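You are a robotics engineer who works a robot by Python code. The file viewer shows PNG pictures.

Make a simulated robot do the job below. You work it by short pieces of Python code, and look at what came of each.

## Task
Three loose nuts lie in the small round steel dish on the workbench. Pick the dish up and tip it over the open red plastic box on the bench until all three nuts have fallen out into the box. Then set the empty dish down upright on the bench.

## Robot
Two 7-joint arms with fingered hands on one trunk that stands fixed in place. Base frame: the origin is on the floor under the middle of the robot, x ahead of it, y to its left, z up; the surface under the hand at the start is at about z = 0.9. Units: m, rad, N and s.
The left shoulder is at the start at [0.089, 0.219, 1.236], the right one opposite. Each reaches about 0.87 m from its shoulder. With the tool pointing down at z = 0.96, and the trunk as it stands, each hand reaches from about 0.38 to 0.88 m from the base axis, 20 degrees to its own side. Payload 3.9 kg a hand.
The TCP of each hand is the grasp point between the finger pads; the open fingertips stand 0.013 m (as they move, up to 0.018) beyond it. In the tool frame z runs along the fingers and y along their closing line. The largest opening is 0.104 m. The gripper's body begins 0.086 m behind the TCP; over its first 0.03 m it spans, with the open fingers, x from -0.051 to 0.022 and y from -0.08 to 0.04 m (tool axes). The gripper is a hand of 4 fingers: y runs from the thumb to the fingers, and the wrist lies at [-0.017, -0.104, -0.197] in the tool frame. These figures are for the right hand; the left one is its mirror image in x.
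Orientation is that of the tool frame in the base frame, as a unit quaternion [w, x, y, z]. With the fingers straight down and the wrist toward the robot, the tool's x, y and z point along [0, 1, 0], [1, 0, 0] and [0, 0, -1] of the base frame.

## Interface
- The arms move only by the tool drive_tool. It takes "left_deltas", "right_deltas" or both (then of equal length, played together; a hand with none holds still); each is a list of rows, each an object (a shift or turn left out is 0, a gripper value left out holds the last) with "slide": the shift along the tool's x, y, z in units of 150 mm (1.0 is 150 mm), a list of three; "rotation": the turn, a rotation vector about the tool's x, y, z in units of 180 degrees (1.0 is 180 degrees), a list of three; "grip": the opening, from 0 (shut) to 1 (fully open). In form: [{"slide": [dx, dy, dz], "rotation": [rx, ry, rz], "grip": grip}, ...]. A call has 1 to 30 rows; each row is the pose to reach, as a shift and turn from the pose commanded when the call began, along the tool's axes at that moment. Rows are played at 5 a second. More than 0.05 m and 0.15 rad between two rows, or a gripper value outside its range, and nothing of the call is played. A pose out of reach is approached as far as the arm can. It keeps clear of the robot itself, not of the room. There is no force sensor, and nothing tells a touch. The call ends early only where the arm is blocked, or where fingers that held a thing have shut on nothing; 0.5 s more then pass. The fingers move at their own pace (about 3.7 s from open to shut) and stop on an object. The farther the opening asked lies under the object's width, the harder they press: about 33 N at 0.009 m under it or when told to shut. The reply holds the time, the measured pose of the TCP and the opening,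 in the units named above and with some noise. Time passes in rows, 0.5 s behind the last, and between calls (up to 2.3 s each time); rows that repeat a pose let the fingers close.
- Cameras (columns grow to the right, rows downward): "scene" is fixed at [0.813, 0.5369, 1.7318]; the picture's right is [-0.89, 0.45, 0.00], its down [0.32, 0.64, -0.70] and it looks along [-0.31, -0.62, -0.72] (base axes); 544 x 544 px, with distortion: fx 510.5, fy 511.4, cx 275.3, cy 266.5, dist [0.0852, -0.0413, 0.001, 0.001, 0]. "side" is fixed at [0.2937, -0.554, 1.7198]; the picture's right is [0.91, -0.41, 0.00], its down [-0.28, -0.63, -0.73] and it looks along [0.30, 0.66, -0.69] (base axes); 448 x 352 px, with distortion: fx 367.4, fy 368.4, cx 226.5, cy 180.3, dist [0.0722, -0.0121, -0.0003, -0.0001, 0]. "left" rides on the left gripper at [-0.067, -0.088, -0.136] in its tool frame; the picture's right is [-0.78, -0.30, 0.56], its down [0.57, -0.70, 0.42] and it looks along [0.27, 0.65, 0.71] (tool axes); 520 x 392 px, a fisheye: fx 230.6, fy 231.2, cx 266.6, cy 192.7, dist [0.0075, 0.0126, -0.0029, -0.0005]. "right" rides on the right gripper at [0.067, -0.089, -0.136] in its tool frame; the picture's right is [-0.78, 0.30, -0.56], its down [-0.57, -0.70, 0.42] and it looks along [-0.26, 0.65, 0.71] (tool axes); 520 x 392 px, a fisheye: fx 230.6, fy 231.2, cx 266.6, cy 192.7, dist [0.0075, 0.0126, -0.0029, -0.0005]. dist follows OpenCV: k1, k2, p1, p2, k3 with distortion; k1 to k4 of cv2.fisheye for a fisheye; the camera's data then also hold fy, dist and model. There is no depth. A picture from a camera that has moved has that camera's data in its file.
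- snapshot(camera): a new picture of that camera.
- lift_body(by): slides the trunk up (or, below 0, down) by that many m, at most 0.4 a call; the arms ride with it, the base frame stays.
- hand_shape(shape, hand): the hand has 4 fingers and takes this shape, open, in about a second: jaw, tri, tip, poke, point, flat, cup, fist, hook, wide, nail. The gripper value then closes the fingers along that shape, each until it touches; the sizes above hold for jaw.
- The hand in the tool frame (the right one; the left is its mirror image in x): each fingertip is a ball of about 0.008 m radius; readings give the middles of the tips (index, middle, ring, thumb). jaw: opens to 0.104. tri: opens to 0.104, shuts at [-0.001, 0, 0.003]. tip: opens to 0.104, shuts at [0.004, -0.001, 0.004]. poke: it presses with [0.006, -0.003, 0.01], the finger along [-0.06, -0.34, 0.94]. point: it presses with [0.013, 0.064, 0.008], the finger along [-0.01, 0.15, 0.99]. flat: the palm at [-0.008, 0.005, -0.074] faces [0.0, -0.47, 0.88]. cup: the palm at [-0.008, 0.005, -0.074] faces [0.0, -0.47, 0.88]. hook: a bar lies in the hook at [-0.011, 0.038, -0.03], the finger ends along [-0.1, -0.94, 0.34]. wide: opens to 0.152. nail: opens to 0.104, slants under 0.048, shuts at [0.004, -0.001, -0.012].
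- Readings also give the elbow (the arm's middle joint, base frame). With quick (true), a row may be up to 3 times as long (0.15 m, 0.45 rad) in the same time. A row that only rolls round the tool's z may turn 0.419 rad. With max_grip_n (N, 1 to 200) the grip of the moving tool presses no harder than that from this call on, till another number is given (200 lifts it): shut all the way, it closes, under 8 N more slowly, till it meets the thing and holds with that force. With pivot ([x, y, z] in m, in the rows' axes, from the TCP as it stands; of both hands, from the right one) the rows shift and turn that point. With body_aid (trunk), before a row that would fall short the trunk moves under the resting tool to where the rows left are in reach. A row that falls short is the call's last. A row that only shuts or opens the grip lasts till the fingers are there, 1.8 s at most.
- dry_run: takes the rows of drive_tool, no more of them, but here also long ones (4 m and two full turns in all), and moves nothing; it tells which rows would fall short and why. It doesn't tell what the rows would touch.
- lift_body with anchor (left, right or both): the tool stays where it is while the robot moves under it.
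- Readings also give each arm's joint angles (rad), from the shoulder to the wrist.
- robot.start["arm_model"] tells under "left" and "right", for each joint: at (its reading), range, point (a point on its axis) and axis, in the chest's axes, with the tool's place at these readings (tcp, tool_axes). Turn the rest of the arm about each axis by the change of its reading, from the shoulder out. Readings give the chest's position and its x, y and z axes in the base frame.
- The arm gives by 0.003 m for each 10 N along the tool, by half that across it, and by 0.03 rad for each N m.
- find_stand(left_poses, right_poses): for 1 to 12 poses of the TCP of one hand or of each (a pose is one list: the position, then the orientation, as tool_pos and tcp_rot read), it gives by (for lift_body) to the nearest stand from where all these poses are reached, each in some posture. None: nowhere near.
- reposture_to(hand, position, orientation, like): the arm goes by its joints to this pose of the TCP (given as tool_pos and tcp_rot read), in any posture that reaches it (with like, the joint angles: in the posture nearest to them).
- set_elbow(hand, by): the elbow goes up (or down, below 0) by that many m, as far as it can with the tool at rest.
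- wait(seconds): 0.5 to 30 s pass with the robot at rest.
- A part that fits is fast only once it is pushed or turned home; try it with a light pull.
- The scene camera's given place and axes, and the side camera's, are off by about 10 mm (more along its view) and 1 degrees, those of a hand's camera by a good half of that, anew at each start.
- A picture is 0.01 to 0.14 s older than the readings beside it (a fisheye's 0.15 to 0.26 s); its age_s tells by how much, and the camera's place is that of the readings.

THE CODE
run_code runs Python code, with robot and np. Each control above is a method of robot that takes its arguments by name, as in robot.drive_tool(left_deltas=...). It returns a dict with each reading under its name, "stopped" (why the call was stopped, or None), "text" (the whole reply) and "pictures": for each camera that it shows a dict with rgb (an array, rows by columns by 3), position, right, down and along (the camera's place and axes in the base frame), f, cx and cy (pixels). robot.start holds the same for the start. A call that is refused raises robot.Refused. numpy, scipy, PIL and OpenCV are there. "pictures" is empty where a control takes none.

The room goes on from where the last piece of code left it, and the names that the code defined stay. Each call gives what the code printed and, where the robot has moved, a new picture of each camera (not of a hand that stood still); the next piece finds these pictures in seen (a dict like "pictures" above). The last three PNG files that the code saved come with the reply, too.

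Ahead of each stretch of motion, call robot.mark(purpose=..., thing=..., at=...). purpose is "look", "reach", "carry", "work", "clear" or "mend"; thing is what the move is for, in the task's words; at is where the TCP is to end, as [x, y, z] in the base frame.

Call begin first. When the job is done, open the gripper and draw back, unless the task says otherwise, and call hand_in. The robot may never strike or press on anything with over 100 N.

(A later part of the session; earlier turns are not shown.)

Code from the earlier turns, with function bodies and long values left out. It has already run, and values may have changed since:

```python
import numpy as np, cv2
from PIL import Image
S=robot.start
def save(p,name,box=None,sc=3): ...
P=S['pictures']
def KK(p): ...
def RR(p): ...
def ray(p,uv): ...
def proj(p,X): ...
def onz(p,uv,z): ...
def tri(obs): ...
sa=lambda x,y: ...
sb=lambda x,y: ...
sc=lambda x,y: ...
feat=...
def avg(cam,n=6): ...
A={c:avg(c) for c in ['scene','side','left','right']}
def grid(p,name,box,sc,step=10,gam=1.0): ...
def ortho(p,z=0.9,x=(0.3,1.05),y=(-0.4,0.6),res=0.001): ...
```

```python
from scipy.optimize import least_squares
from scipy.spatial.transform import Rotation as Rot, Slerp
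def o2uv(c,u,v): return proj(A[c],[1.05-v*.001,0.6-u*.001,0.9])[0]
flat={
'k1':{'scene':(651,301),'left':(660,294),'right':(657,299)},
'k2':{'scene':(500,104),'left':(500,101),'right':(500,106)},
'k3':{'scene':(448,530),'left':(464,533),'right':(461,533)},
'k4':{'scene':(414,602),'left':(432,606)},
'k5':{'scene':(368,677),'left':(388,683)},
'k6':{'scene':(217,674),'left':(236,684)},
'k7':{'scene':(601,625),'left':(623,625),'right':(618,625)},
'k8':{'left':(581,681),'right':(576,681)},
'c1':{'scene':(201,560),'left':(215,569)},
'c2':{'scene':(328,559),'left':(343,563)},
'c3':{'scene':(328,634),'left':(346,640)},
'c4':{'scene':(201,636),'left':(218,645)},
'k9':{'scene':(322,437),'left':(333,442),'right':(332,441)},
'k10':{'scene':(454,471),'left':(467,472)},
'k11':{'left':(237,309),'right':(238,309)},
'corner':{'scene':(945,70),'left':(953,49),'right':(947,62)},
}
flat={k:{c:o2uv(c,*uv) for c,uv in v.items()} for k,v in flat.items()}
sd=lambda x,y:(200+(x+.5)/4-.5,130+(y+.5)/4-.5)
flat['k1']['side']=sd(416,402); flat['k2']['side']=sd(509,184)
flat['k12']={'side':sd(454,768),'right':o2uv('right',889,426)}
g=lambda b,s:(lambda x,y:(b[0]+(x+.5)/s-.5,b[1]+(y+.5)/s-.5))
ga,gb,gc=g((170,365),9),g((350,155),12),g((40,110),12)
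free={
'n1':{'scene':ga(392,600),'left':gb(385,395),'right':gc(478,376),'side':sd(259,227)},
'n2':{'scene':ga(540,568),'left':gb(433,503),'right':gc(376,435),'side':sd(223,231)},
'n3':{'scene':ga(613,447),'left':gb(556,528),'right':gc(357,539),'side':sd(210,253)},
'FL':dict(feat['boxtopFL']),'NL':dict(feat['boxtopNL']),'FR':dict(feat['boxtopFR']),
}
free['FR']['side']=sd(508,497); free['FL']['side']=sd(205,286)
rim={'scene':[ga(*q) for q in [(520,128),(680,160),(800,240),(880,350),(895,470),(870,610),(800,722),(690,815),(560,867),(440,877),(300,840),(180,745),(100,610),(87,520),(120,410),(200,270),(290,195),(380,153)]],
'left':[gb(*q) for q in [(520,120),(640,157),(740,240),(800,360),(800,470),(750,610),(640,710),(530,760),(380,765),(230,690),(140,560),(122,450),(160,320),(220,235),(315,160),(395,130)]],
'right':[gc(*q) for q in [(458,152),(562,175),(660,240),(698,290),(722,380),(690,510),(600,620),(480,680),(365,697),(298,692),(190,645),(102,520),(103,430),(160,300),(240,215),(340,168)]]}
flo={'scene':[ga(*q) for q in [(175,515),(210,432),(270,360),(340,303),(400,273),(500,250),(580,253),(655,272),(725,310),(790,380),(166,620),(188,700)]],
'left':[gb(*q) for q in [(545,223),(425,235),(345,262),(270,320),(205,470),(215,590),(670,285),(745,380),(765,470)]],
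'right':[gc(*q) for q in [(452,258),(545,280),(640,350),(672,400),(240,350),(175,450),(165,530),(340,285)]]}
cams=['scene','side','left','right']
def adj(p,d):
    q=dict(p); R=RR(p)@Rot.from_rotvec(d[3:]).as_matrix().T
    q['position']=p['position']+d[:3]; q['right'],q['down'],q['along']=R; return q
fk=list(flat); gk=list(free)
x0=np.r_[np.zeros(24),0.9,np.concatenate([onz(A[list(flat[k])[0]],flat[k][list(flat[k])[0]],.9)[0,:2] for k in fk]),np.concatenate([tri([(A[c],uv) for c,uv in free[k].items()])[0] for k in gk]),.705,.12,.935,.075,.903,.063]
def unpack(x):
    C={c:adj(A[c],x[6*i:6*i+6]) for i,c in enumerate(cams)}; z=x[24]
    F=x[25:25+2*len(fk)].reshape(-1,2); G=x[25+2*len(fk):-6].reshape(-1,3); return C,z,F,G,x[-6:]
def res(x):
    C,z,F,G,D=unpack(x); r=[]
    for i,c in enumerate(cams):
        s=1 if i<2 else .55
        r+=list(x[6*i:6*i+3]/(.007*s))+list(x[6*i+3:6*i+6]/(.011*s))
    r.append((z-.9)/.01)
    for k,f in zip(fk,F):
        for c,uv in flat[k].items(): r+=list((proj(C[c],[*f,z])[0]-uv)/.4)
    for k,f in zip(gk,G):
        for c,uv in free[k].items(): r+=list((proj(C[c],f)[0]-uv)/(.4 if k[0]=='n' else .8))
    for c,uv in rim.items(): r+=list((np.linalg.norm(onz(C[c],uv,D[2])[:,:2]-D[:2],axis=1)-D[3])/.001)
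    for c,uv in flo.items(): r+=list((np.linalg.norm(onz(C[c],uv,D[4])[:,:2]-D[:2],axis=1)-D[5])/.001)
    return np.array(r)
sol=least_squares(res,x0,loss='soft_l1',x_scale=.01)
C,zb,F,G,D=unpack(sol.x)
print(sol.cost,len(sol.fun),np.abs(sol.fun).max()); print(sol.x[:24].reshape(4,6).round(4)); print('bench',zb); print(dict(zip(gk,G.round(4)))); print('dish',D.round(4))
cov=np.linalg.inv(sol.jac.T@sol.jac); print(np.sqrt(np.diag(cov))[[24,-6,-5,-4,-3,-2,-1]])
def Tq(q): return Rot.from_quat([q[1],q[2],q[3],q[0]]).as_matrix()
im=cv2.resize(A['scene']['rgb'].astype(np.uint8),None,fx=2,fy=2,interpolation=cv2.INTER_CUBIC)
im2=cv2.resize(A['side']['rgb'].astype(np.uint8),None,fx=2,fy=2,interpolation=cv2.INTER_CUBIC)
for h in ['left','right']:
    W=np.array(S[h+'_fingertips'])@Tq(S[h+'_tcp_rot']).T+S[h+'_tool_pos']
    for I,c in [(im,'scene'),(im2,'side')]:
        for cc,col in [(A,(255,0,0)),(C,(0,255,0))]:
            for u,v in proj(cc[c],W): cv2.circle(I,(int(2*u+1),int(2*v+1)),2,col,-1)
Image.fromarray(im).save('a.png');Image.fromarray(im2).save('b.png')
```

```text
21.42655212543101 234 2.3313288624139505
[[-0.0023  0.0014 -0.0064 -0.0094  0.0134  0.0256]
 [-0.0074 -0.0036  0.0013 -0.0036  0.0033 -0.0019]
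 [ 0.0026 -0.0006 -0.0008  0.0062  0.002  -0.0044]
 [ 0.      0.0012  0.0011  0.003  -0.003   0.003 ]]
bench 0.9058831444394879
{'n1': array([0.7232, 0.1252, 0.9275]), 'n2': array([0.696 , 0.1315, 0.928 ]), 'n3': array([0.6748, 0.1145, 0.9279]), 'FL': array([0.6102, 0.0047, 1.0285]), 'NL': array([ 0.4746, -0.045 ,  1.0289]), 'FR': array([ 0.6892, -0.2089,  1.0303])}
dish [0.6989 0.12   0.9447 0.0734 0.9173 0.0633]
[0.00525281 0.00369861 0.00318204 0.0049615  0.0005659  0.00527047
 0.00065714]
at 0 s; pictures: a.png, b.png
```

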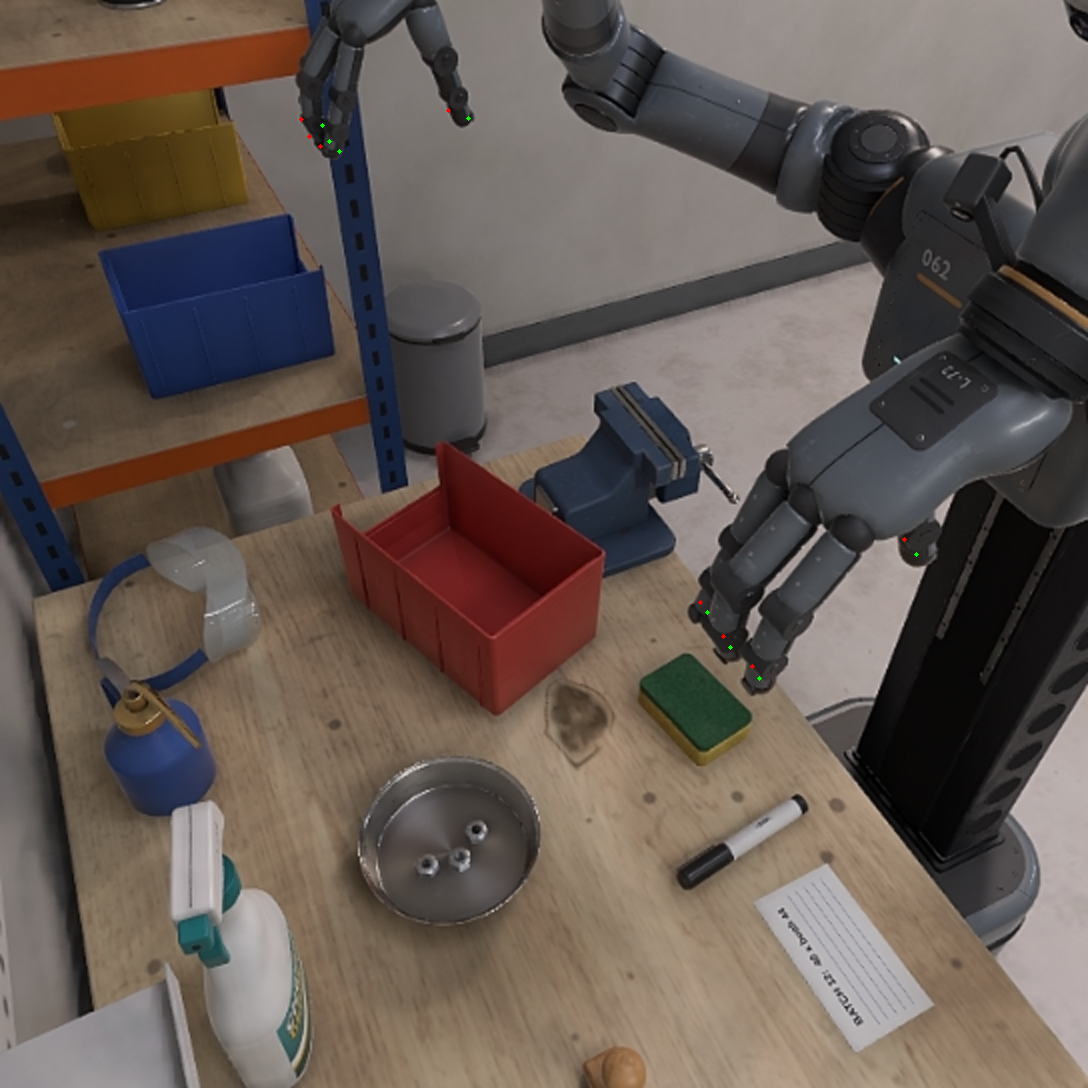

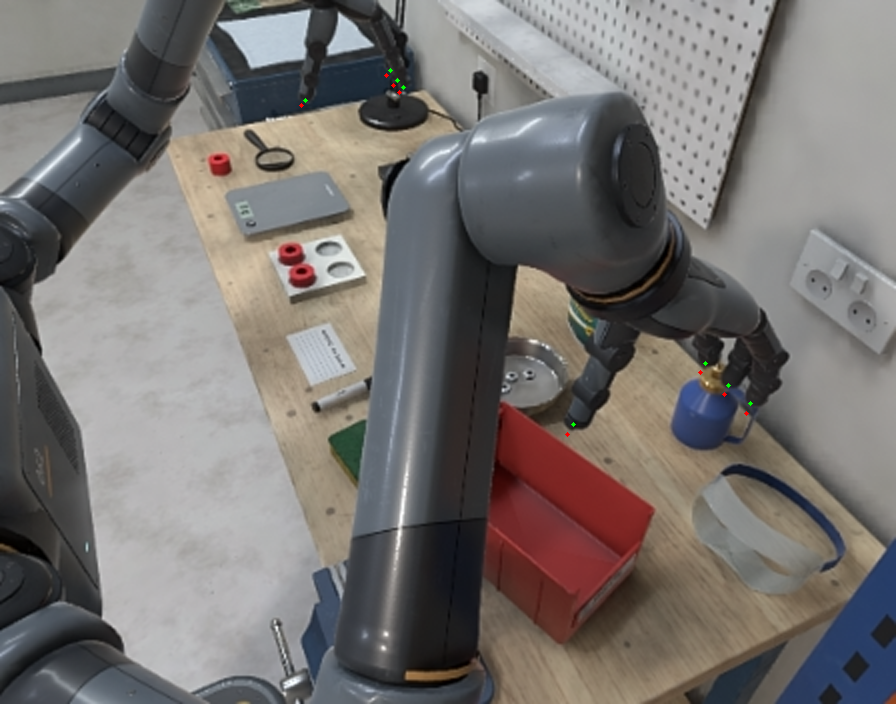

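```python
M=S['arm_model']['left']; chest=np.array(S['chest position'])
def fk_(q):
    R=np.eye(3);t=np.zeros(3);pts=[]
    for i in range(7):
        p=np.array(M['point'][i]);a=np.array(M['axis'][i]);a=a/np.linalg.norm(a)
        pts.append(R@p+t+chest)
        Ri=Rot.from_rotvec(a*(q[i]-M['at'][i])).as_matrix()
        t=R@(p-Ri@p)+t;R=R@Ri
    return R@np.array(M['tcp'])+t+chest,R@np.array(M['tool_axes']).T,np.array(pts)
lo,hi=np.array(M['range']).T
def ik(p,R,q0):
    def f(q):
        P_,R_,_=fk_(q); return np.r_[(P_-p)*100,Rot.from_matrix(R_@R.T).as_rotvec()*30,(q-q0)*.3,.08*((q-(lo+hi)/2)/((hi-lo)/2))**3]
    s=least_squares(f,np.clip(q0,lo+1e-3,hi-1e-3),bounds=(lo,hi)); return s.x,np.linalg.norm(s.fun[:6])
rad=np.radians
Rz=lambda d:Rot.from_euler('z',d,degrees=True).as_matrix()
# dish frame: x from grasp to centre, z up, origin at rim centre
lean=rad(18)
R_dt=np.array([[0,1,0],[np.cos(lean),0,np.sin(lean)],[np.sin(lean),0,-np.cos(lean)]]).T
p_dt=np.array([-0.069,-0.005,-0.012])
def tool(pd,Rd): return pd+Rd@p_dt,Rd@R_dt
def dishR(yaw,T,phi):
    d=np.array([np.cos(rad(phi)),np.sin(rad(phi)),0]); return Rz(yaw)@Rot.from_rotvec(np.cross([0,0,1],d)*rad(T)).as_matrix(),d
def pour(lip,yaw,T,phi):
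    Rd,d=dishR(yaw,T,phi); return np.array(lip)-Rd@d*.0734,Rd
def rows(p0,R0,poses,grips=None):
    out=[]
    for i,(p,R) in enumerate(poses):
        r={'slide':list(map(float,R0.T@(p-p0)/.15)),'rotation':list(map(float,Rot.from_matrix(R0.T@R).as_rotvec()/np.pi))}
        if grips is not None: r['grip']=float(grips[i])
        out.append(r)
    return out
p0=np.array(S['left_tool_pos']);R0=Tq(S['left_tcp_rot'])
dc=np.array([D[0],D[1],D[2]]); bc=np.array([.582,-.127,1.029])
def interp(a,b,n):
    sl=Slerp([0,1],Rot.from_matrix([a[1],b[1]])); return [(a[0]+(b[0]-a[0])*s,sl(s).as_matrix()) for s in np.linspace(0,1,n+1)[1:]]
np.set_printoptions(suppress=True,precision=3,linewidth=160)
for yg,yp,phi in [(-40,-40,-60),(-30,-20,-55),(-45,-50,-45),(-50,-60,-70),(-50,-60,60),(-30,-30,-75)]:
    keys=[(p0,R0),tool(dc+[0,0,.07],Rz(yg)),tool(dc,Rz(yg)),tool(dc+[0,0,.16],Rz(yg))]+[tool(*pour(bc+[0,0,h],yp,T,phi)) for T,h in [(0,.075),(40,.04),(80,.01),(120,0)]]
    q=np.array(M['at']);print('---',yg,yp,phi)
    for a,b in zip(keys[:-1],keys[1:]):
        for p,R in interp(a,b,4): q,e=ik(p,R,q)
        pts=fk_(q)[2]; print(q,round(e,2),'tcp',p,'elb',pts[3],'wr',pts[5])
    r=robot.dry_run(left_deltas=rows(p0,R0,keys[1:])); print(r['text'])
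```

```text
--- -40 -40 -60
[ 0.49   0.857 -0.414  1.895  1.038 -0.919 -0.005] 0.0 tcp [0.643 0.161 1.003] elb [0.222 0.42  1.069] wr [0.531 0.276 1.157]
[ 0.419  0.801 -0.477  1.813  0.986 -0.797 -0.081] 0.0 tcp [0.643 0.161 0.933] elb [0.208 0.41  1.047] wr [0.531 0.276 1.087]
[ 0.627  0.916 -0.345  1.936  1.138 -1.068  0.069] 0.0 tcp [0.643 0.161 1.093] elb [0.246 0.426 1.104] wr [0.531 0.276 1.247]
[ 0.698  0.676 -0.661  2.242  0.628 -1.254  0.574] 0.0 tcp [ 0.539 -0.014  1.092] elb [0.278 0.364 1.068] wr [0.427 0.102 1.247]
[ 1.22   0.546 -0.992  2.064  0.623 -1.771  0.472] 0.0 tcp [ 0.536 -0.03   1.126] elb [0.364 0.287 1.172] wr [ 0.403 -0.034  1.306]
[ 1.679  0.212 -1.414  1.661  0.754 -2.007  0.329] 0.0 tcp [ 0.526 -0.087  1.139] elb [0.373 0.153 1.264] wr [ 0.374 -0.198  1.259]
[ 1.925 -0.332 -1.89   1.04   0.947 -2.001 -0.027] 0.0 tcp [ 0.514 -0.157  1.125] elb [0.295 0.01  1.257] wr [ 0.354 -0.313  1.129]
left hand would fall short: row 7 (row 7: the arm would meet the robot's body; short by 0.036 m and 0.367 rad; no clear posture reaches the last pose from here; it does with the tool turned by [0.14, 0.122, -0.489] rad about the base axes; with body_aid the robot looks for a place from which the rows are in reach)
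left fingertips at the last pose, as now bent (base frame): [[0.557, -0.158, 1.084], [0.567, -0.169, 1.101], [0.576, -0.185, 1.117], [0.465, -0.146, 1.159]]
--- -30 -20 -55
[ 0.476  0.874 -0.506  1.979  0.747 -0.908  0.345] 0.0 tcp [0.637 0.15  1.003] elb [0.217 0.423 1.068] wr [0.506 0.245 1.157]
[ 0.396  0.811 -0.569  1.887  0.65  -0.776  0.311] 0.0 tcp [0.637 0.15  0.933] elb [0.201 0.412 1.044] wr [0.506 0.245 1.087]
[ 0.62   0.934 -0.427  2.03   0.895 -1.071  0.376] 0.0 tcp [0.637 0.15  1.093] elb [0.243 0.429 1.104] wr [0.506 0.245 1.247]
[ 0.778  0.554 -0.892  2.32   0.233 -1.603  1.021] 0.0 tcp [ 0.496 -0.037  1.092] elb [0.298 0.325 1.063] wr [0.352 0.033 1.247]
[ 1.442  0.43  -1.113  1.941  0.825 -2.007  0.92 ] 0.0 tcp [ 0.501 -0.054  1.13 ] elb [0.379 0.235 1.222] wr [ 0.389 -0.104  1.316]
[ 1.98  -0.056 -1.573  1.116  1.311 -2.007  0.502] 0.0 tcp [ 0.517 -0.113  1.144] elb [0.328 0.061 1.313] wr [ 0.434 -0.274  1.275]
[ 2.047 -0.401 -2.009  0.784  1.411 -2.007 -0.067] 8.68 tcp [ 0.536 -0.185  1.129] elb [ 0.274 -0.009  1.27 ] wr [ 0.418 -0.316  1.175]
left hand would fall short: row 7 (row 7: the arm would meet the robot's body; short by 0.079 m and 0.716 rad; no clear posture reaches the last pose from here; with body_aid the robot looks for a place from which the rows are in reach)
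left fingertips at the last pose, as now bent (base frame): [[0.572, -0.167, 1.085], [0.588, -0.171, 1.101], [0.603, -0.181, 1.117], [0.49, -0.196, 1.168]]
--- -45 -50 -45
[ 0.509  0.831 -0.367  1.835  1.168 -0.962 -0.18 ] 0.0 tcp [0.647 0.165 1.003] elb [0.228 0.415 1.068] wr [0.545 0.29  1.157]
[ 0.44   0.777 -0.425  1.756  1.136 -0.849 -0.275] 0.0 tcp [0.647 0.165 0.933] elb [0.215 0.405 1.046] wr [0.545 0.29  1.087]
[ 0.643  0.891 -0.307  1.873  1.248 -1.101 -0.086] 0.0 tcp [0.647 0.165 1.093] elb [0.252 0.421 1.103] wr [0.545 0.29  1.247]
[ 0.676  0.715 -0.571  2.215  0.861 -1.177  0.336] 0.0 tcp [ 0.54  -0.004  1.092] elb [0.272 0.376 1.072] wr [0.45  0.129 1.247]
[ 1.264  0.58  -0.906  2.002  0.884 -1.738  0.329] 0.0 tcp [ 0.538 -0.024  1.136] elb [0.366 0.293 1.19 ] wr [ 0.437 -0.019  1.335]
[ 1.729  0.164 -1.31   1.468  0.981 -2.006  0.158] 0.0 tcp [ 0.533 -0.09   1.154] elb [0.368 0.136 1.277] wr [ 0.42  -0.211  1.304]
[ 1.946 -0.401 -1.825  0.784  1.125 -2.007 -0.266] 2.79 tcp [ 0.526 -0.171  1.138] elb [ 0.28  -0.005  1.254] wr [ 0.392 -0.33   1.178]
left hand would fall short: row 7 (row 7: the arm would meet the robot's body; short by 0.058 m and 0.506 rad; no clear posture reaches the last pose from here; it does with the tool turned by [0.0, 0.157, -0.506] rad about the base axes; with body_aid the robot looks for a place from which the rows are in reach)
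left fingertips at the last pose, as now bent (base frame): [[0.558, -0.163, 1.088], [0.574, -0.171, 1.102], [0.589, -0.185, 1.115], [0.485, -0.171, 1.183]]
--- -50 -60 -70
[ 0.535  0.799 -0.324  1.763  1.279 -1.024 -0.344] 0.0 tcp [0.651 0.17  1.003] elb [0.236 0.407 1.067] wr [0.561 0.303 1.157]
[ 0.469  0.745 -0.375  1.684  1.258 -0.923 -0.453] 0.0 tcp [0.651 0.17  0.933] elb [0.224 0.398 1.046] wr [0.561 0.303 1.087]
[ 0.668  0.861 -0.272  1.799  1.344 -1.15  -0.234] 0.0 tcp [0.651 0.17  1.093] elb [0.259 0.414 1.102] wr [0.561 0.303 1.247]
[ 0.795  0.647 -0.539  1.951  1.12  -1.133  0.011] 0.0 tcp [ 0.59  -0.014  1.092] elb [0.3   0.353 1.087] wr [0.525 0.133 1.247]
[ 1.029  0.662 -0.869  2.088  0.613 -1.36   0.04 ] 0.0 tcp [ 0.581 -0.024  1.119] elb [0.336 0.335 1.136] wr [0.441 0.034 1.283]
[ 1.288  0.498 -1.33   2.049  0.154 -1.666 -0.009] 0.0 tcp [ 0.549 -0.063  1.128] elb [0.369 0.267 1.177] wr [ 0.348 -0.077  1.224]
[ 1.476  0.21  -1.763  1.796 -0.126 -1.914 -0.168] 0.0 tcp [ 0.508 -0.112  1.115] elb [0.374 0.174 1.195] wr [ 0.288 -0.148  1.099]
every row is in reach
left fingertips at the last pose, as now bent (base frame): [[0.547, -0.142, 1.081], [0.547, -0.155, 1.1], [0.543, -0.171, 1.118], [0.471, -0.072, 1.142]]
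--- -50 -60 60
[ 0.535  0.799 -0.324  1.763  1.279 -1.024 -0.344] 0.0 tcp [0.651 0.17  1.003] elb [0.236 0.407 1.067] wr [0.561 0.303 1.157]
[ 0.469  0.745 -0.375  1.684  1.258 -0.923 -0.453] 0.0 tcp [0.651 0.17  0.933] elb [0.224 0.398 1.046] wr [0.561 0.303 1.087]
[ 0.668  0.861 -0.272  1.799  1.344 -1.15  -0.234] 0.0 tcp [0.651 0.17  1.093] elb [0.259 0.414 1.102] wr [0.561 0.303 1.247]
[ 0.696  0.606 -0.675  2.315  0.826 -1.23   0.345] 0.0 tcp [ 0.47  -0.07   1.092] elb [0.281 0.347 1.057] wr [0.404 0.077 1.247]
[ 0.956  0.481 -0.48   1.844  1.499 -1.531  0.493] 0.0 tcp [ 0.488 -0.07   1.132] elb [0.336 0.299 1.107] wr [0.538 0.077 1.293]
[ 1.275  0.27  -0.426  0.913  1.862 -1.815  0.488] 0.0 tcp [ 0.551 -0.07   1.147] elb [0.373 0.215 1.176] wr [0.692 0.077 1.239]
[ 1.349  0.094  0.034  0.356  1.725 -2.007  0.773] 7.39 tcp [ 0.628 -0.07   1.132] elb [0.372 0.172 1.191] wr [0.714 0.108 1.127]
left hand would fall short: row 7 (row 7: the arm is stretched; short by 0.062 m and 0.576 rad; no clear posture reaches the last pose from here; with body_aid the robot looks for a place from which the rows are in reach)
left fingertips at the last pose, as now bent (base frame): [[0.631, -0.125, 1.109], [0.62, -0.115, 1.092], [0.614, -0.102, 1.072], [0.624, -0.02, 1.167]]
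--- -30 -30 -75
[ 0.476  0.874 -0.506  1.979  0.747 -0.908  0.345] 0.0 tcp [0.637 0.15  1.003] elb [0.217 0.423 1.068] wr [0.506 0.245 1.157]
[ 0.396  0.811 -0.569  1.887  0.65  -0.776  0.311] 0.0 tcp [0.637 0.15  0.933] elb [0.201 0.412 1.044] wr [0.506 0.245 1.087]
[ 0.62   0.934 -0.427  2.03   0.895 -1.071  0.376] 0.0 tcp [0.637 0.15  1.093] elb [0.243 0.429 1.104] wr [0.506 0.245 1.247]
[ 0.76   0.637 -0.771  2.235  0.439 -1.36   0.804] 0.0 tcp [ 0.539 -0.026  1.092] elb [0.292 0.349 1.073] wr [0.409 0.069 1.247]
[ 1.2    0.509 -1.108  2.075  0.377 -1.803  0.624] 0.0 tcp [ 0.536 -0.038  1.115] elb [0.362 0.278 1.159] wr [ 0.376 -0.053  1.271]
[ 1.657  0.238 -1.559  1.771  0.531 -2.007  0.514] 0.0 tcp [ 0.523 -0.084  1.122] elb [0.376 0.163 1.256] wr [ 0.341 -0.182  1.206]
[ 1.954 -0.213 -2.002  1.376  0.784 -2.007  0.271] 0.0 tcp [ 0.508 -0.141  1.11 ] elb [0.315 0.033 1.277] wr [ 0.321 -0.259  1.082]
left hand would fall short: row 7 (row 7: the arm would meet the robot's body; short by 0.022 m and 0.244 rad; another posture of the arm reaches the last pose; with body_aid the robot looks for a place from which the rows are in reach)
left fingertips at the last pose, as now bent (base frame): [[0.557, -0.154, 1.08], [0.562, -0.166, 1.099], [0.563, -0.182, 1.118], [0.457, -0.117, 1.133]]
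at 0 s; pictures: scene, side
```

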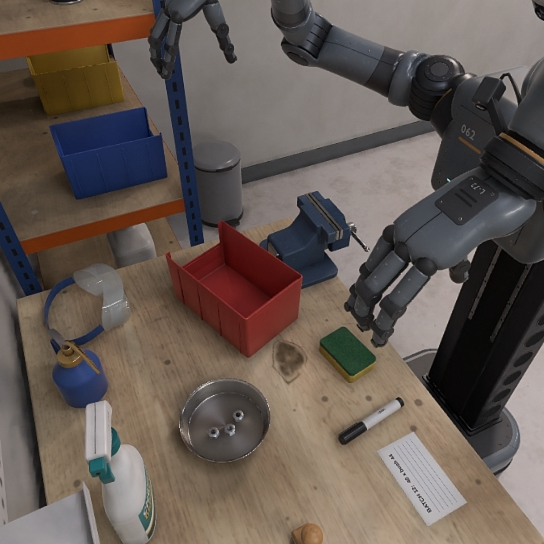

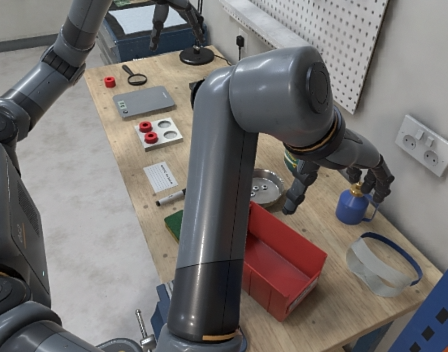

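```python
camT=np.array([-.067,-.088,-.136])
qg=np.array([0.668,0.861,-0.272,1.799,1.344,-1.15,-0.234])
lipc=bc+np.array([-.347,.938,0])*.015
for phi in [-125,-110,-95,-80,-65,80,95,110,125]:
  for yp in [-110,-95,-80,-65,-50,-35]:
    keys=[tool(dc+[0,0,.16],Rz(-50))]+[tool(*pour(lipc+[0,0,h],yp,T,phi)) for T,h in [(0,.075),(40,.04),(80,.01),(120,0)]]
    q=qg.copy();L=0;mm=9;em=0
    for a,b in zip(keys[:-1],keys[1:]):
        for p,R in interp(a,b,2):
            qn,e=ik(p,R,q);L+=np.linalg.norm(qn-q);q=qn;mm=min(mm,np.min(np.minimum(q-lo,hi-q)));em=max(em,e)
    pts=fk_(q)[2]
    if mm>.15 and em<.1: print(phi,yp,'L %.2f m %.2f'%(L,mm),q,'tcp',p,'wr',pts[5],'cam',p+R@camT,'elb',pts[3])
grid(A['scene'],'a.png',(250,175,380,300),7)
grid(A['right'],'b.png',(20,260,170,392),6)
```

```text
-125 -65 L 3.67 m 0.53 [ 0.486  0.357 -0.908  1.3    0.175  1.108 -1.129] tcp [ 0.582 -0.059  1.061] wr [0.512 0.096 0.916] cam [0.568 0.009 0.9  ] elb [0.231 0.288 0.988]
-125 -50 L 4.50 m 0.36 [ 0.152 -0.038 -0.486  1.349 -0.456  0.994 -1.03 ] tcp [ 0.568 -0.06   1.061] wr [0.461 0.072 0.916] cam [0.537 0.002 0.9  ] elb [0.139 0.196 0.943]
-125 -35 L 4.34 m 0.45 [ 0.834  0.566 -1.4    1.382 -1.948 -1.22   1.184] tcp [ 0.554 -0.064  1.061] wr [0.417 0.036 0.916] cam [ 0.509 -0.012  0.9  ] elb [0.301 0.322 1.065]
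-110 -80 L 3.76 m 0.52 [ 0.612  0.693 -1.136  1.657  0.546  0.838 -1.492] tcp [ 0.576 -0.049  1.074] wr [0.49  0.125 0.963] cam [0.557 0.051 0.931] elb [0.251 0.368 1.043]
-110 -65 L 3.51 m 0.46 [ 0.136  0.241 -0.672  1.671 -0.243  0.598 -1.239] tcp [ 0.559 -0.051  1.074] wr [0.431 0.094 0.963] cam [0.516 0.041 0.931] elb [0.134 0.272 0.945]
-110 -50 L 4.21 m 0.42 [ 0.655  0.667 -1.195  1.65  -1.927 -0.858  0.893] tcp [ 0.544 -0.058  1.074] wr [0.383 0.05  0.963] cam [0.478 0.02  0.931] elb [0.261 0.359 1.046]
-110 -35 L 3.59 m 0.40 [ 0.917  0.558 -1.575  1.632 -1.418 -1.286  0.463] tcp [ 0.531 -0.068  1.074] wr [ 0.347 -0.006  0.963] cam [ 0.447 -0.011  0.931] elb [0.314 0.315 1.078]
-95 -95 L 4.76 m 0.46 [ 0.638  0.874 -1.134  1.935  0.769  0.53  -1.791] tcp [ 0.568 -0.042  1.089] wr [0.463 0.14  1.014] cam [0.54  0.084 0.971] elb [0.245 0.409 1.078]
-95 -80 L 3.51 m 0.40 [ 0.139  0.407 -0.752  1.945 -0.055  0.206 -1.497] tcp [ 0.55  -0.047  1.089] wr [0.401 0.102 1.014] cam [0.49  0.068 0.971] elb [0.134 0.317 0.957]
-95 -65 L 4.04 m 0.37 [ 0.482  0.655 -1.041  1.848 -1.672 -0.58   0.378] tcp [ 0.534 -0.056  1.089] wr [0.352 0.049 1.014] cam [0.446 0.039 0.971] elb [0.222 0.366 1.019]
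-95 -50 L 3.16 m 0.36 [ 0.876  0.579 -1.518  1.826 -1.172 -1.228  0.055] tcp [ 0.521 -0.069  1.089] wr [ 0.317 -0.015  1.014] cam [0.411 0.    0.971] elb [0.306 0.323 1.073]
-95 -35 L 3.39 m 0.28 [ 1.186  0.343 -1.781  1.711 -0.795 -1.728  0.023] tcp [ 0.511 -0.085  1.089] wr [ 0.301 -0.085  1.014] cam [ 0.388 -0.046  0.971] elb [0.355 0.237 1.122]
-80 -95 L 4.30 m 0.32 [ 0.131  0.416 -0.766  2.124 -0.084 -0.176 -1.625] tcp [ 0.541 -0.047  1.105] wr [0.372 0.093 1.066] cam [0.463 0.082 1.015] elb [0.131 0.319 0.957]
-80 -80 L 3.70 m 0.33 [ 0.452  0.597 -1.081  2.015 -1.082 -0.654 -0.423] tcp [ 0.525 -0.058  1.105] wr [0.326 0.033 1.066] cam [0.417 0.046 1.015] elb [0.215 0.353 1.006]
-80 -65 L 2.85 m 0.34 [ 0.975  0.538 -1.551  1.961 -0.828 -1.383 -0.29 ] tcp [ 0.513 -0.074  1.105] wr [ 0.296 -0.037  1.066] cam [ 0.381 -0.001  1.015] elb [0.325 0.305 1.091]
-80 -50 L 3.02 m 0.16 [ 1.314  0.294 -1.767  1.815 -0.453 -1.848 -0.148] tcp [ 0.505 -0.092  1.105] wr [ 0.286 -0.112  1.066] cam [ 0.358 -0.055  1.015] elb [0.368 0.212 1.155]
-65 -95 L 4.23 m 0.30 [ 0.713  0.607 -1.269  2.137 -0.67  -1.071 -0.761] tcp [ 0.518 -0.065  1.12 ] wr [0.306 0.004 1.114] cam [0.39  0.039 1.062] elb [0.276 0.341 1.047]
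-65 -80 L 3.16 m 0.34 [ 1.176  0.459 -1.597  2.027 -0.449 -1.63  -0.47 ] tcp [ 0.508 -0.082  1.12 ] wr [ 0.285 -0.07   1.114] cam [ 0.357 -0.014  1.062] elb [0.356 0.268 1.134]
80 -65 L 3.22 m 0.23 [ 1.013  0.196 -0.143  0.705  2.113 -1.695  0.642] tcp [ 0.593 -0.039  1.113] wr [0.686 0.152 1.046] cam [0.692 0.103 1.138] elb [0.346 0.225 1.102]
80 -50 L 3.41 m 0.22 [ 0.613  0.123 -0.016  1.358  1.868 -1.429  0.88 ] tcp [ 0.573 -0.037  1.113] wr [0.614 0.171 1.046] cam [0.632 0.126 1.138] elb [0.269 0.236 1.007]
80 -35 L 3.81 m 0.30 [ 0.349 -0.052  0.023  1.74   1.555 -1.277  1.002] tcp [ 0.554 -0.041  1.113] wr [0.539 0.171 1.046] cam [0.568 0.132 1.138] elb [0.197 0.2   0.962]
95 -80 L 2.50 m 0.40 [ 0.883  0.194 -0.193  0.785  2.303 -1.58   0.439] tcp [ 0.584 -0.039  1.098] wr [0.657 0.144 0.994] cam [0.662 0.117 1.095] elb [0.326 0.233 1.068]
95 -65 L 2.71 m 0.29 [ 0.523  0.153 -0.106  1.35   2.099 -1.263  0.571] tcp [ 0.565 -0.04   1.098] wr [0.588 0.156 0.994] cam [0.6   0.132 1.095] elb [0.248 0.247 0.991]
95 -50 L 3.24 m 0.29 [ 0.259  0.002 -0.071  1.702  1.811 -1.06   0.646] tcp [ 0.546 -0.046  1.098] wr [0.518 0.15  0.994] cam [0.536 0.129 1.095] elb [0.174 0.216 0.952]
95 -35 L 3.98 m 0.32 [ 0.042 -0.069 -0.193  1.939  1.601 -0.791  0.649] tcp [ 0.53  -0.056  1.098] wr [0.452 0.126 0.994] cam [0.474 0.11  1.095] elb [0.111 0.196 0.938]
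110 -95 L 2.45 m 0.37 [ 0.833  0.127 -0.166  0.709  2.431 -1.571  0.187] tcp [ 0.576 -0.044  1.082] wr [0.634 0.121 0.944] cam [0.634 0.117 1.048] elb [0.315 0.218 1.053]
110 -80 L 2.20 m 0.45 [ 0.493  0.112 -0.139  1.239  2.319 -1.229  0.213] tcp [ 0.558 -0.047  1.082] wr [0.571 0.128 0.944] cam [0.573 0.125 1.048] elb [0.239 0.236 0.984]
110 -65 L 2.70 m 0.36 [ 0.242 -0.022 -0.098  1.56   2.104 -1.012  0.2  ] tcp [ 0.542 -0.054  1.082] wr [0.509 0.118 0.944] cam [0.512 0.115 1.048] elb [0.169 0.209 0.95 ]
110 -50 L 3.63 m 0.25 [ 0.034 -0.152 -0.15   1.764  1.96  -0.815  0.092] tcp [ 0.528 -0.065  1.082] wr [0.452 0.093 0.944] cam [0.455 0.091 1.048] elb [0.109 0.174 0.94 ]
110 -35 L 4.35 m 0.36 [ 0.195  0.346 -0.848  1.855  0.852  0.487  1.29 ] tcp [ 0.517 -0.079  1.082] wr [0.403 0.053 0.944] cam [0.406 0.052 1.048] elb [0.149 0.297 0.954]
125 -95 L 2.27 m 0.38 [ 0.533  0.011 -0.102  1.016  2.482 -1.338 -0.135] tcp [ 0.555 -0.057  1.068] wr [0.564 0.089 0.899] cam [0.553 0.105 1.002] elb [0.246 0.206 0.989]
125 -80 L 2.29 m 0.31 [ 0.302 -0.096 -0.067  1.312  2.36  -1.132 -0.237] tcp [ 0.541 -0.065  1.068] wr [0.512 0.078 0.899] cam [0.497 0.092 1.002] elb [0.183 0.186 0.958]
125 -65 L 3.13 m 0.15 [ 0.114 -0.249 -0.056  1.492  2.251 -1.001 -0.398] tcp [ 0.53  -0.076  1.068] wr [0.465 0.055 0.899] cam [0.447 0.064 1.002] elb [0.13  0.148 0.949]
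125 -35 L 4.55 m 0.35 [ 0.096 -0.051 -0.779  1.513  0.459  0.821  1.129] tcp [ 0.517 -0.104  1.068] wr [ 0.396 -0.023  0.899] cam [ 0.376 -0.025  1.002] elb [0.118 0.186 0.94 ]
at 0 s; pictures: a.png, b.png
```

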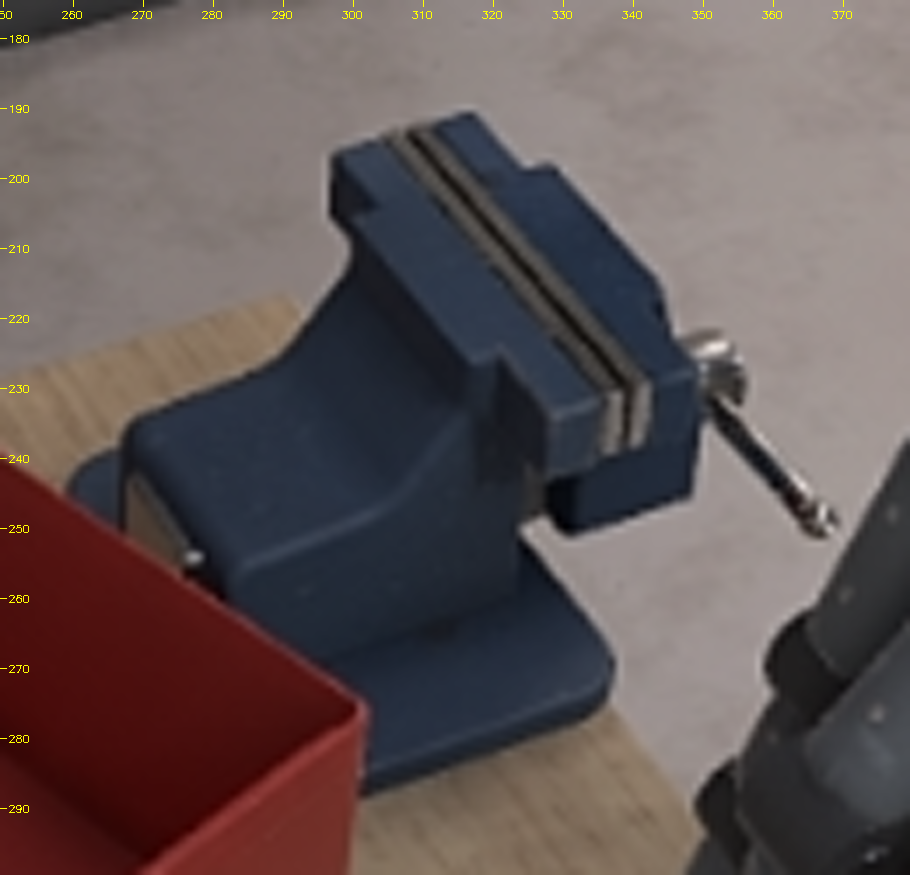

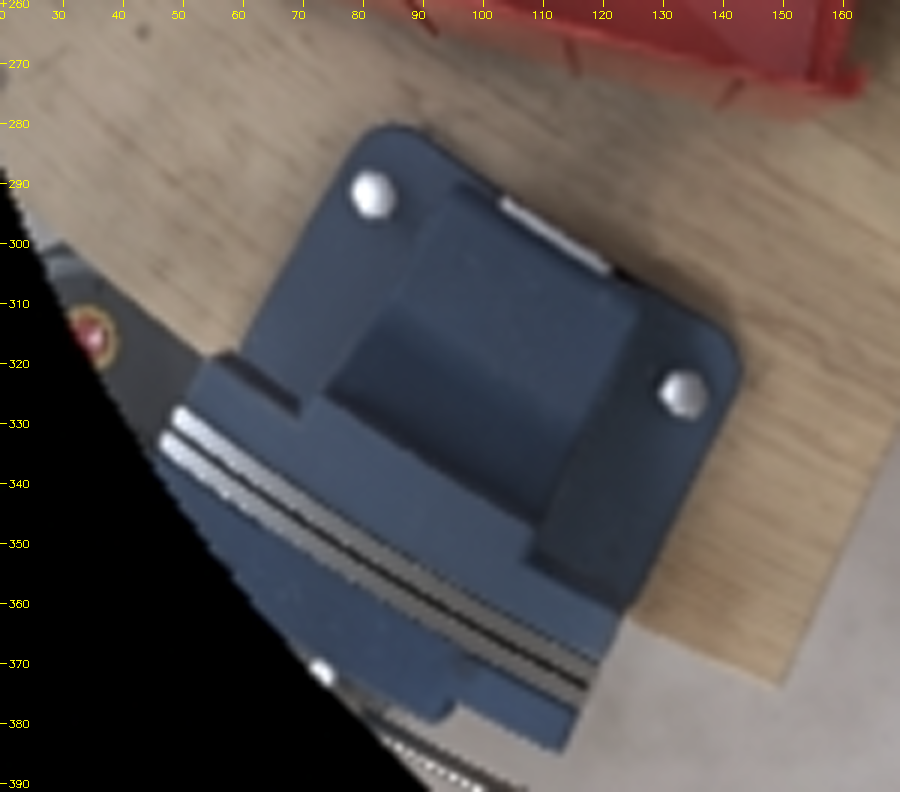

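```python
print('vise',tri([(C['scene'],(338.5,229.8)),(C['right'],(47.5,330.5))]))
cmd=[np.array([.5358,.2832,1.3398]),np.array([[0,1,0],[1,0,0],[0,0,-1.]]).T]
def ease(n): 
    s=np.linspace(0,1,n+1)[1:]; return (1-np.cos(np.pi*s))/2
def line(a,b,n):
    sl=Slerp([0,1],Rot.from_matrix([a[1],b[1]])); return [(a[0]+(b[0]-a[0])*s,sl(s).as_matrix()) for s in ease(n)]
def steps(poses):
    ps=[tuple(cmd)]+list(poses)
    return max(np.linalg.norm(b[0]-a[0]) for a,b in zip(ps[:-1],ps[1:])),max(Rot.from_matrix(a[1].T@b[1]).magnitude() for a,b in zip(ps[:-1],ps[1:]))
def go(poses,grips=None,**k):
    global last
    r=robot.drive_tool(left_deltas=rows(cmd[0],cmd[1],poses,grips),**k); last=r
    cmd[0],cmd[1]=poses[-1]
    print('stopped',r['stopped'],'t',r['time_s'],'pos',r['left_tool_pos'],'err',np.array(r['left_tool_pos'])-cmd[0],'rot err',Rot.from_matrix(Tq(r['left_tcp_rot'])@cmd[1].T).as_rotvec(),'w',r['left_gripper_width'])
    print(r['left_fingertips'],r['left_joint angles'],r['left_elbow'],r['chest position'])
    return r
YG=-55
gp,gR=tool(dc,Rz(YG)); pre=(gp-gR[:,2]*.055,gR)
path=line(cmd,pre,16); print(steps(path))
print(robot.dry_run(left_deltas=rows(cmd[0],cmd[1],path))['text'])
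robot.mark(purpose='reach',thing='small round steel dish',at=list(map(float,gp)))
r=go(path,np.clip(np.linspace(1,.2,17)[1:],.32,1))
```

```text
vise (array([ 0.344, -0.128,  1.032]), [array([ 0.5, -0.2]), array([ 0.5, -0.4])])
(np.float64(0.03740670536308459), 0.09815069782901971)
every row is in reach
left fingertips at the last pose, as now bent (base frame): [[0.669, 0.134, 1.001], [0.689, 0.146, 1.0], [0.708, 0.161, 1.004], [0.614, 0.234, 0.966]]
stopped None t 3.7 pos [0.6457, 0.1884, 0.9859] err [0.    0.001 0.001] rot err [ 0.002 -0.004 -0.003] w 0.0319
[[-0.0087, 0.0233, 0.0039], [0.011, 0.0243, 0.0042], [0.0316, 0.0252, -0.0008], [0.0003, -0.0251, 0.0035]] [0.541, 0.876, -0.358, 1.702, 1.471, -0.995, -0.524] [0.236, 0.4271, 1.0837] [-0.0003, -0.0004, 1.2247]
at 4 s; pictures: scene, left, side
```

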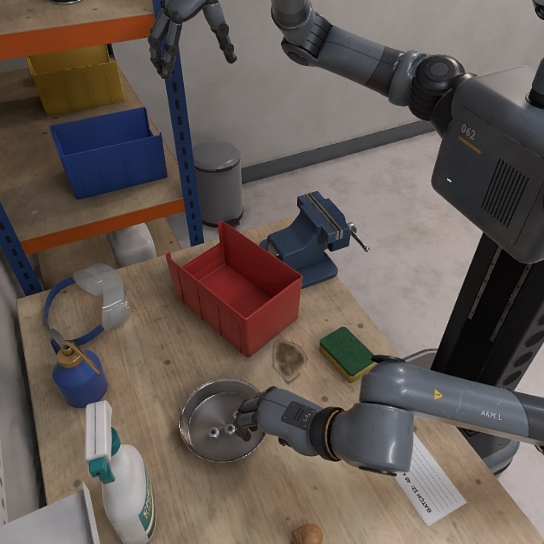

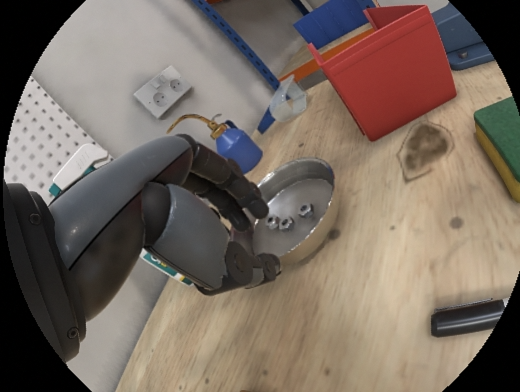

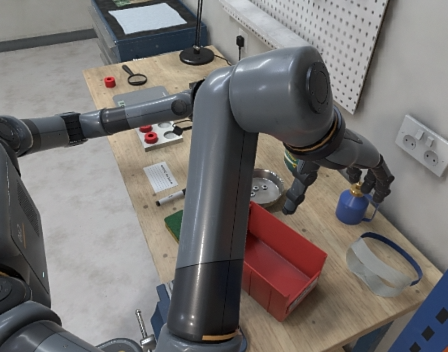

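```python
L2=avg('left'); 
def adjL(p,d,ref=None):
    ref=A['left']; Q=RR(p).T@RR(ref)
    return adj(p,np.r_[Q@d[:3],Q@d[3:]])
def circ(c,r,R=np.eye(3),n=72):
    t=np.linspace(0,2*np.pi,n,endpoint=False); return np.array(c)+np.c_[r*np.cos(t),r*np.sin(t),0*t]@R.T
def over(p,name,box,s,sets,gam=1):
    im=grid(p,name,box,s,gam=gam)
    for X,col in sets:
        for u,v in proj(p,X): cv2.circle(im,(int((u-box[0]+.5)*s),int((v-box[1]+.5)*s)),2,col,-1)
    Image.fromarray(im).save(name)
L2c=adjL(L2,sol.x[12:18])
W=np.array(last['left_fingertips'])@Tq(last['left_tcp_rot']).T+last['left_tool_pos']
over(L2c,'a.png',(220,145,350,295),7,[(circ(D[:3],D[3]),(0,255,0)),(circ([D[0],D[1],D[4]],D[5]),(255,0,0)),(G,(0,255,255)),(W,(255,255,0))])
grid(L2,'b.png',(220,145,350,295),7)
over(L2c,'c.png',(220,0,520,392),3,[(np.c_[F,np.full(len(F),zb)],(0,255,0)),(G,(0,255,255))])
for k,f in zip(fk,F): print(k,proj(L2c,[*f,zb]))
```

```text
k1 [[299.61  146.711]]
k2 [[204.81 226.55]]
k3 [[455.863 225.475]]
k4 [[544.361 248.681]]
k5 [[628.175 286.286]]
k6 [[568.841 490.654]]
k7 [[498.015  99.725]]
k8 [[550.575 109.387]]
c1 [[422.103 545.098]]
c2 [[491.535 383.325]]
c3 [[589.666 363.395]]
c4 [[517.554 528.83 ]]
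k9 [[326.311 374.018]]
k10 [[391.704 229.943]]
k11 [[197.493 402.482]]
corner [[265.243 112.443]]
k12 [[366.177  69.292]]
at 4 s; pictures: a.png, b.png, c.png
```

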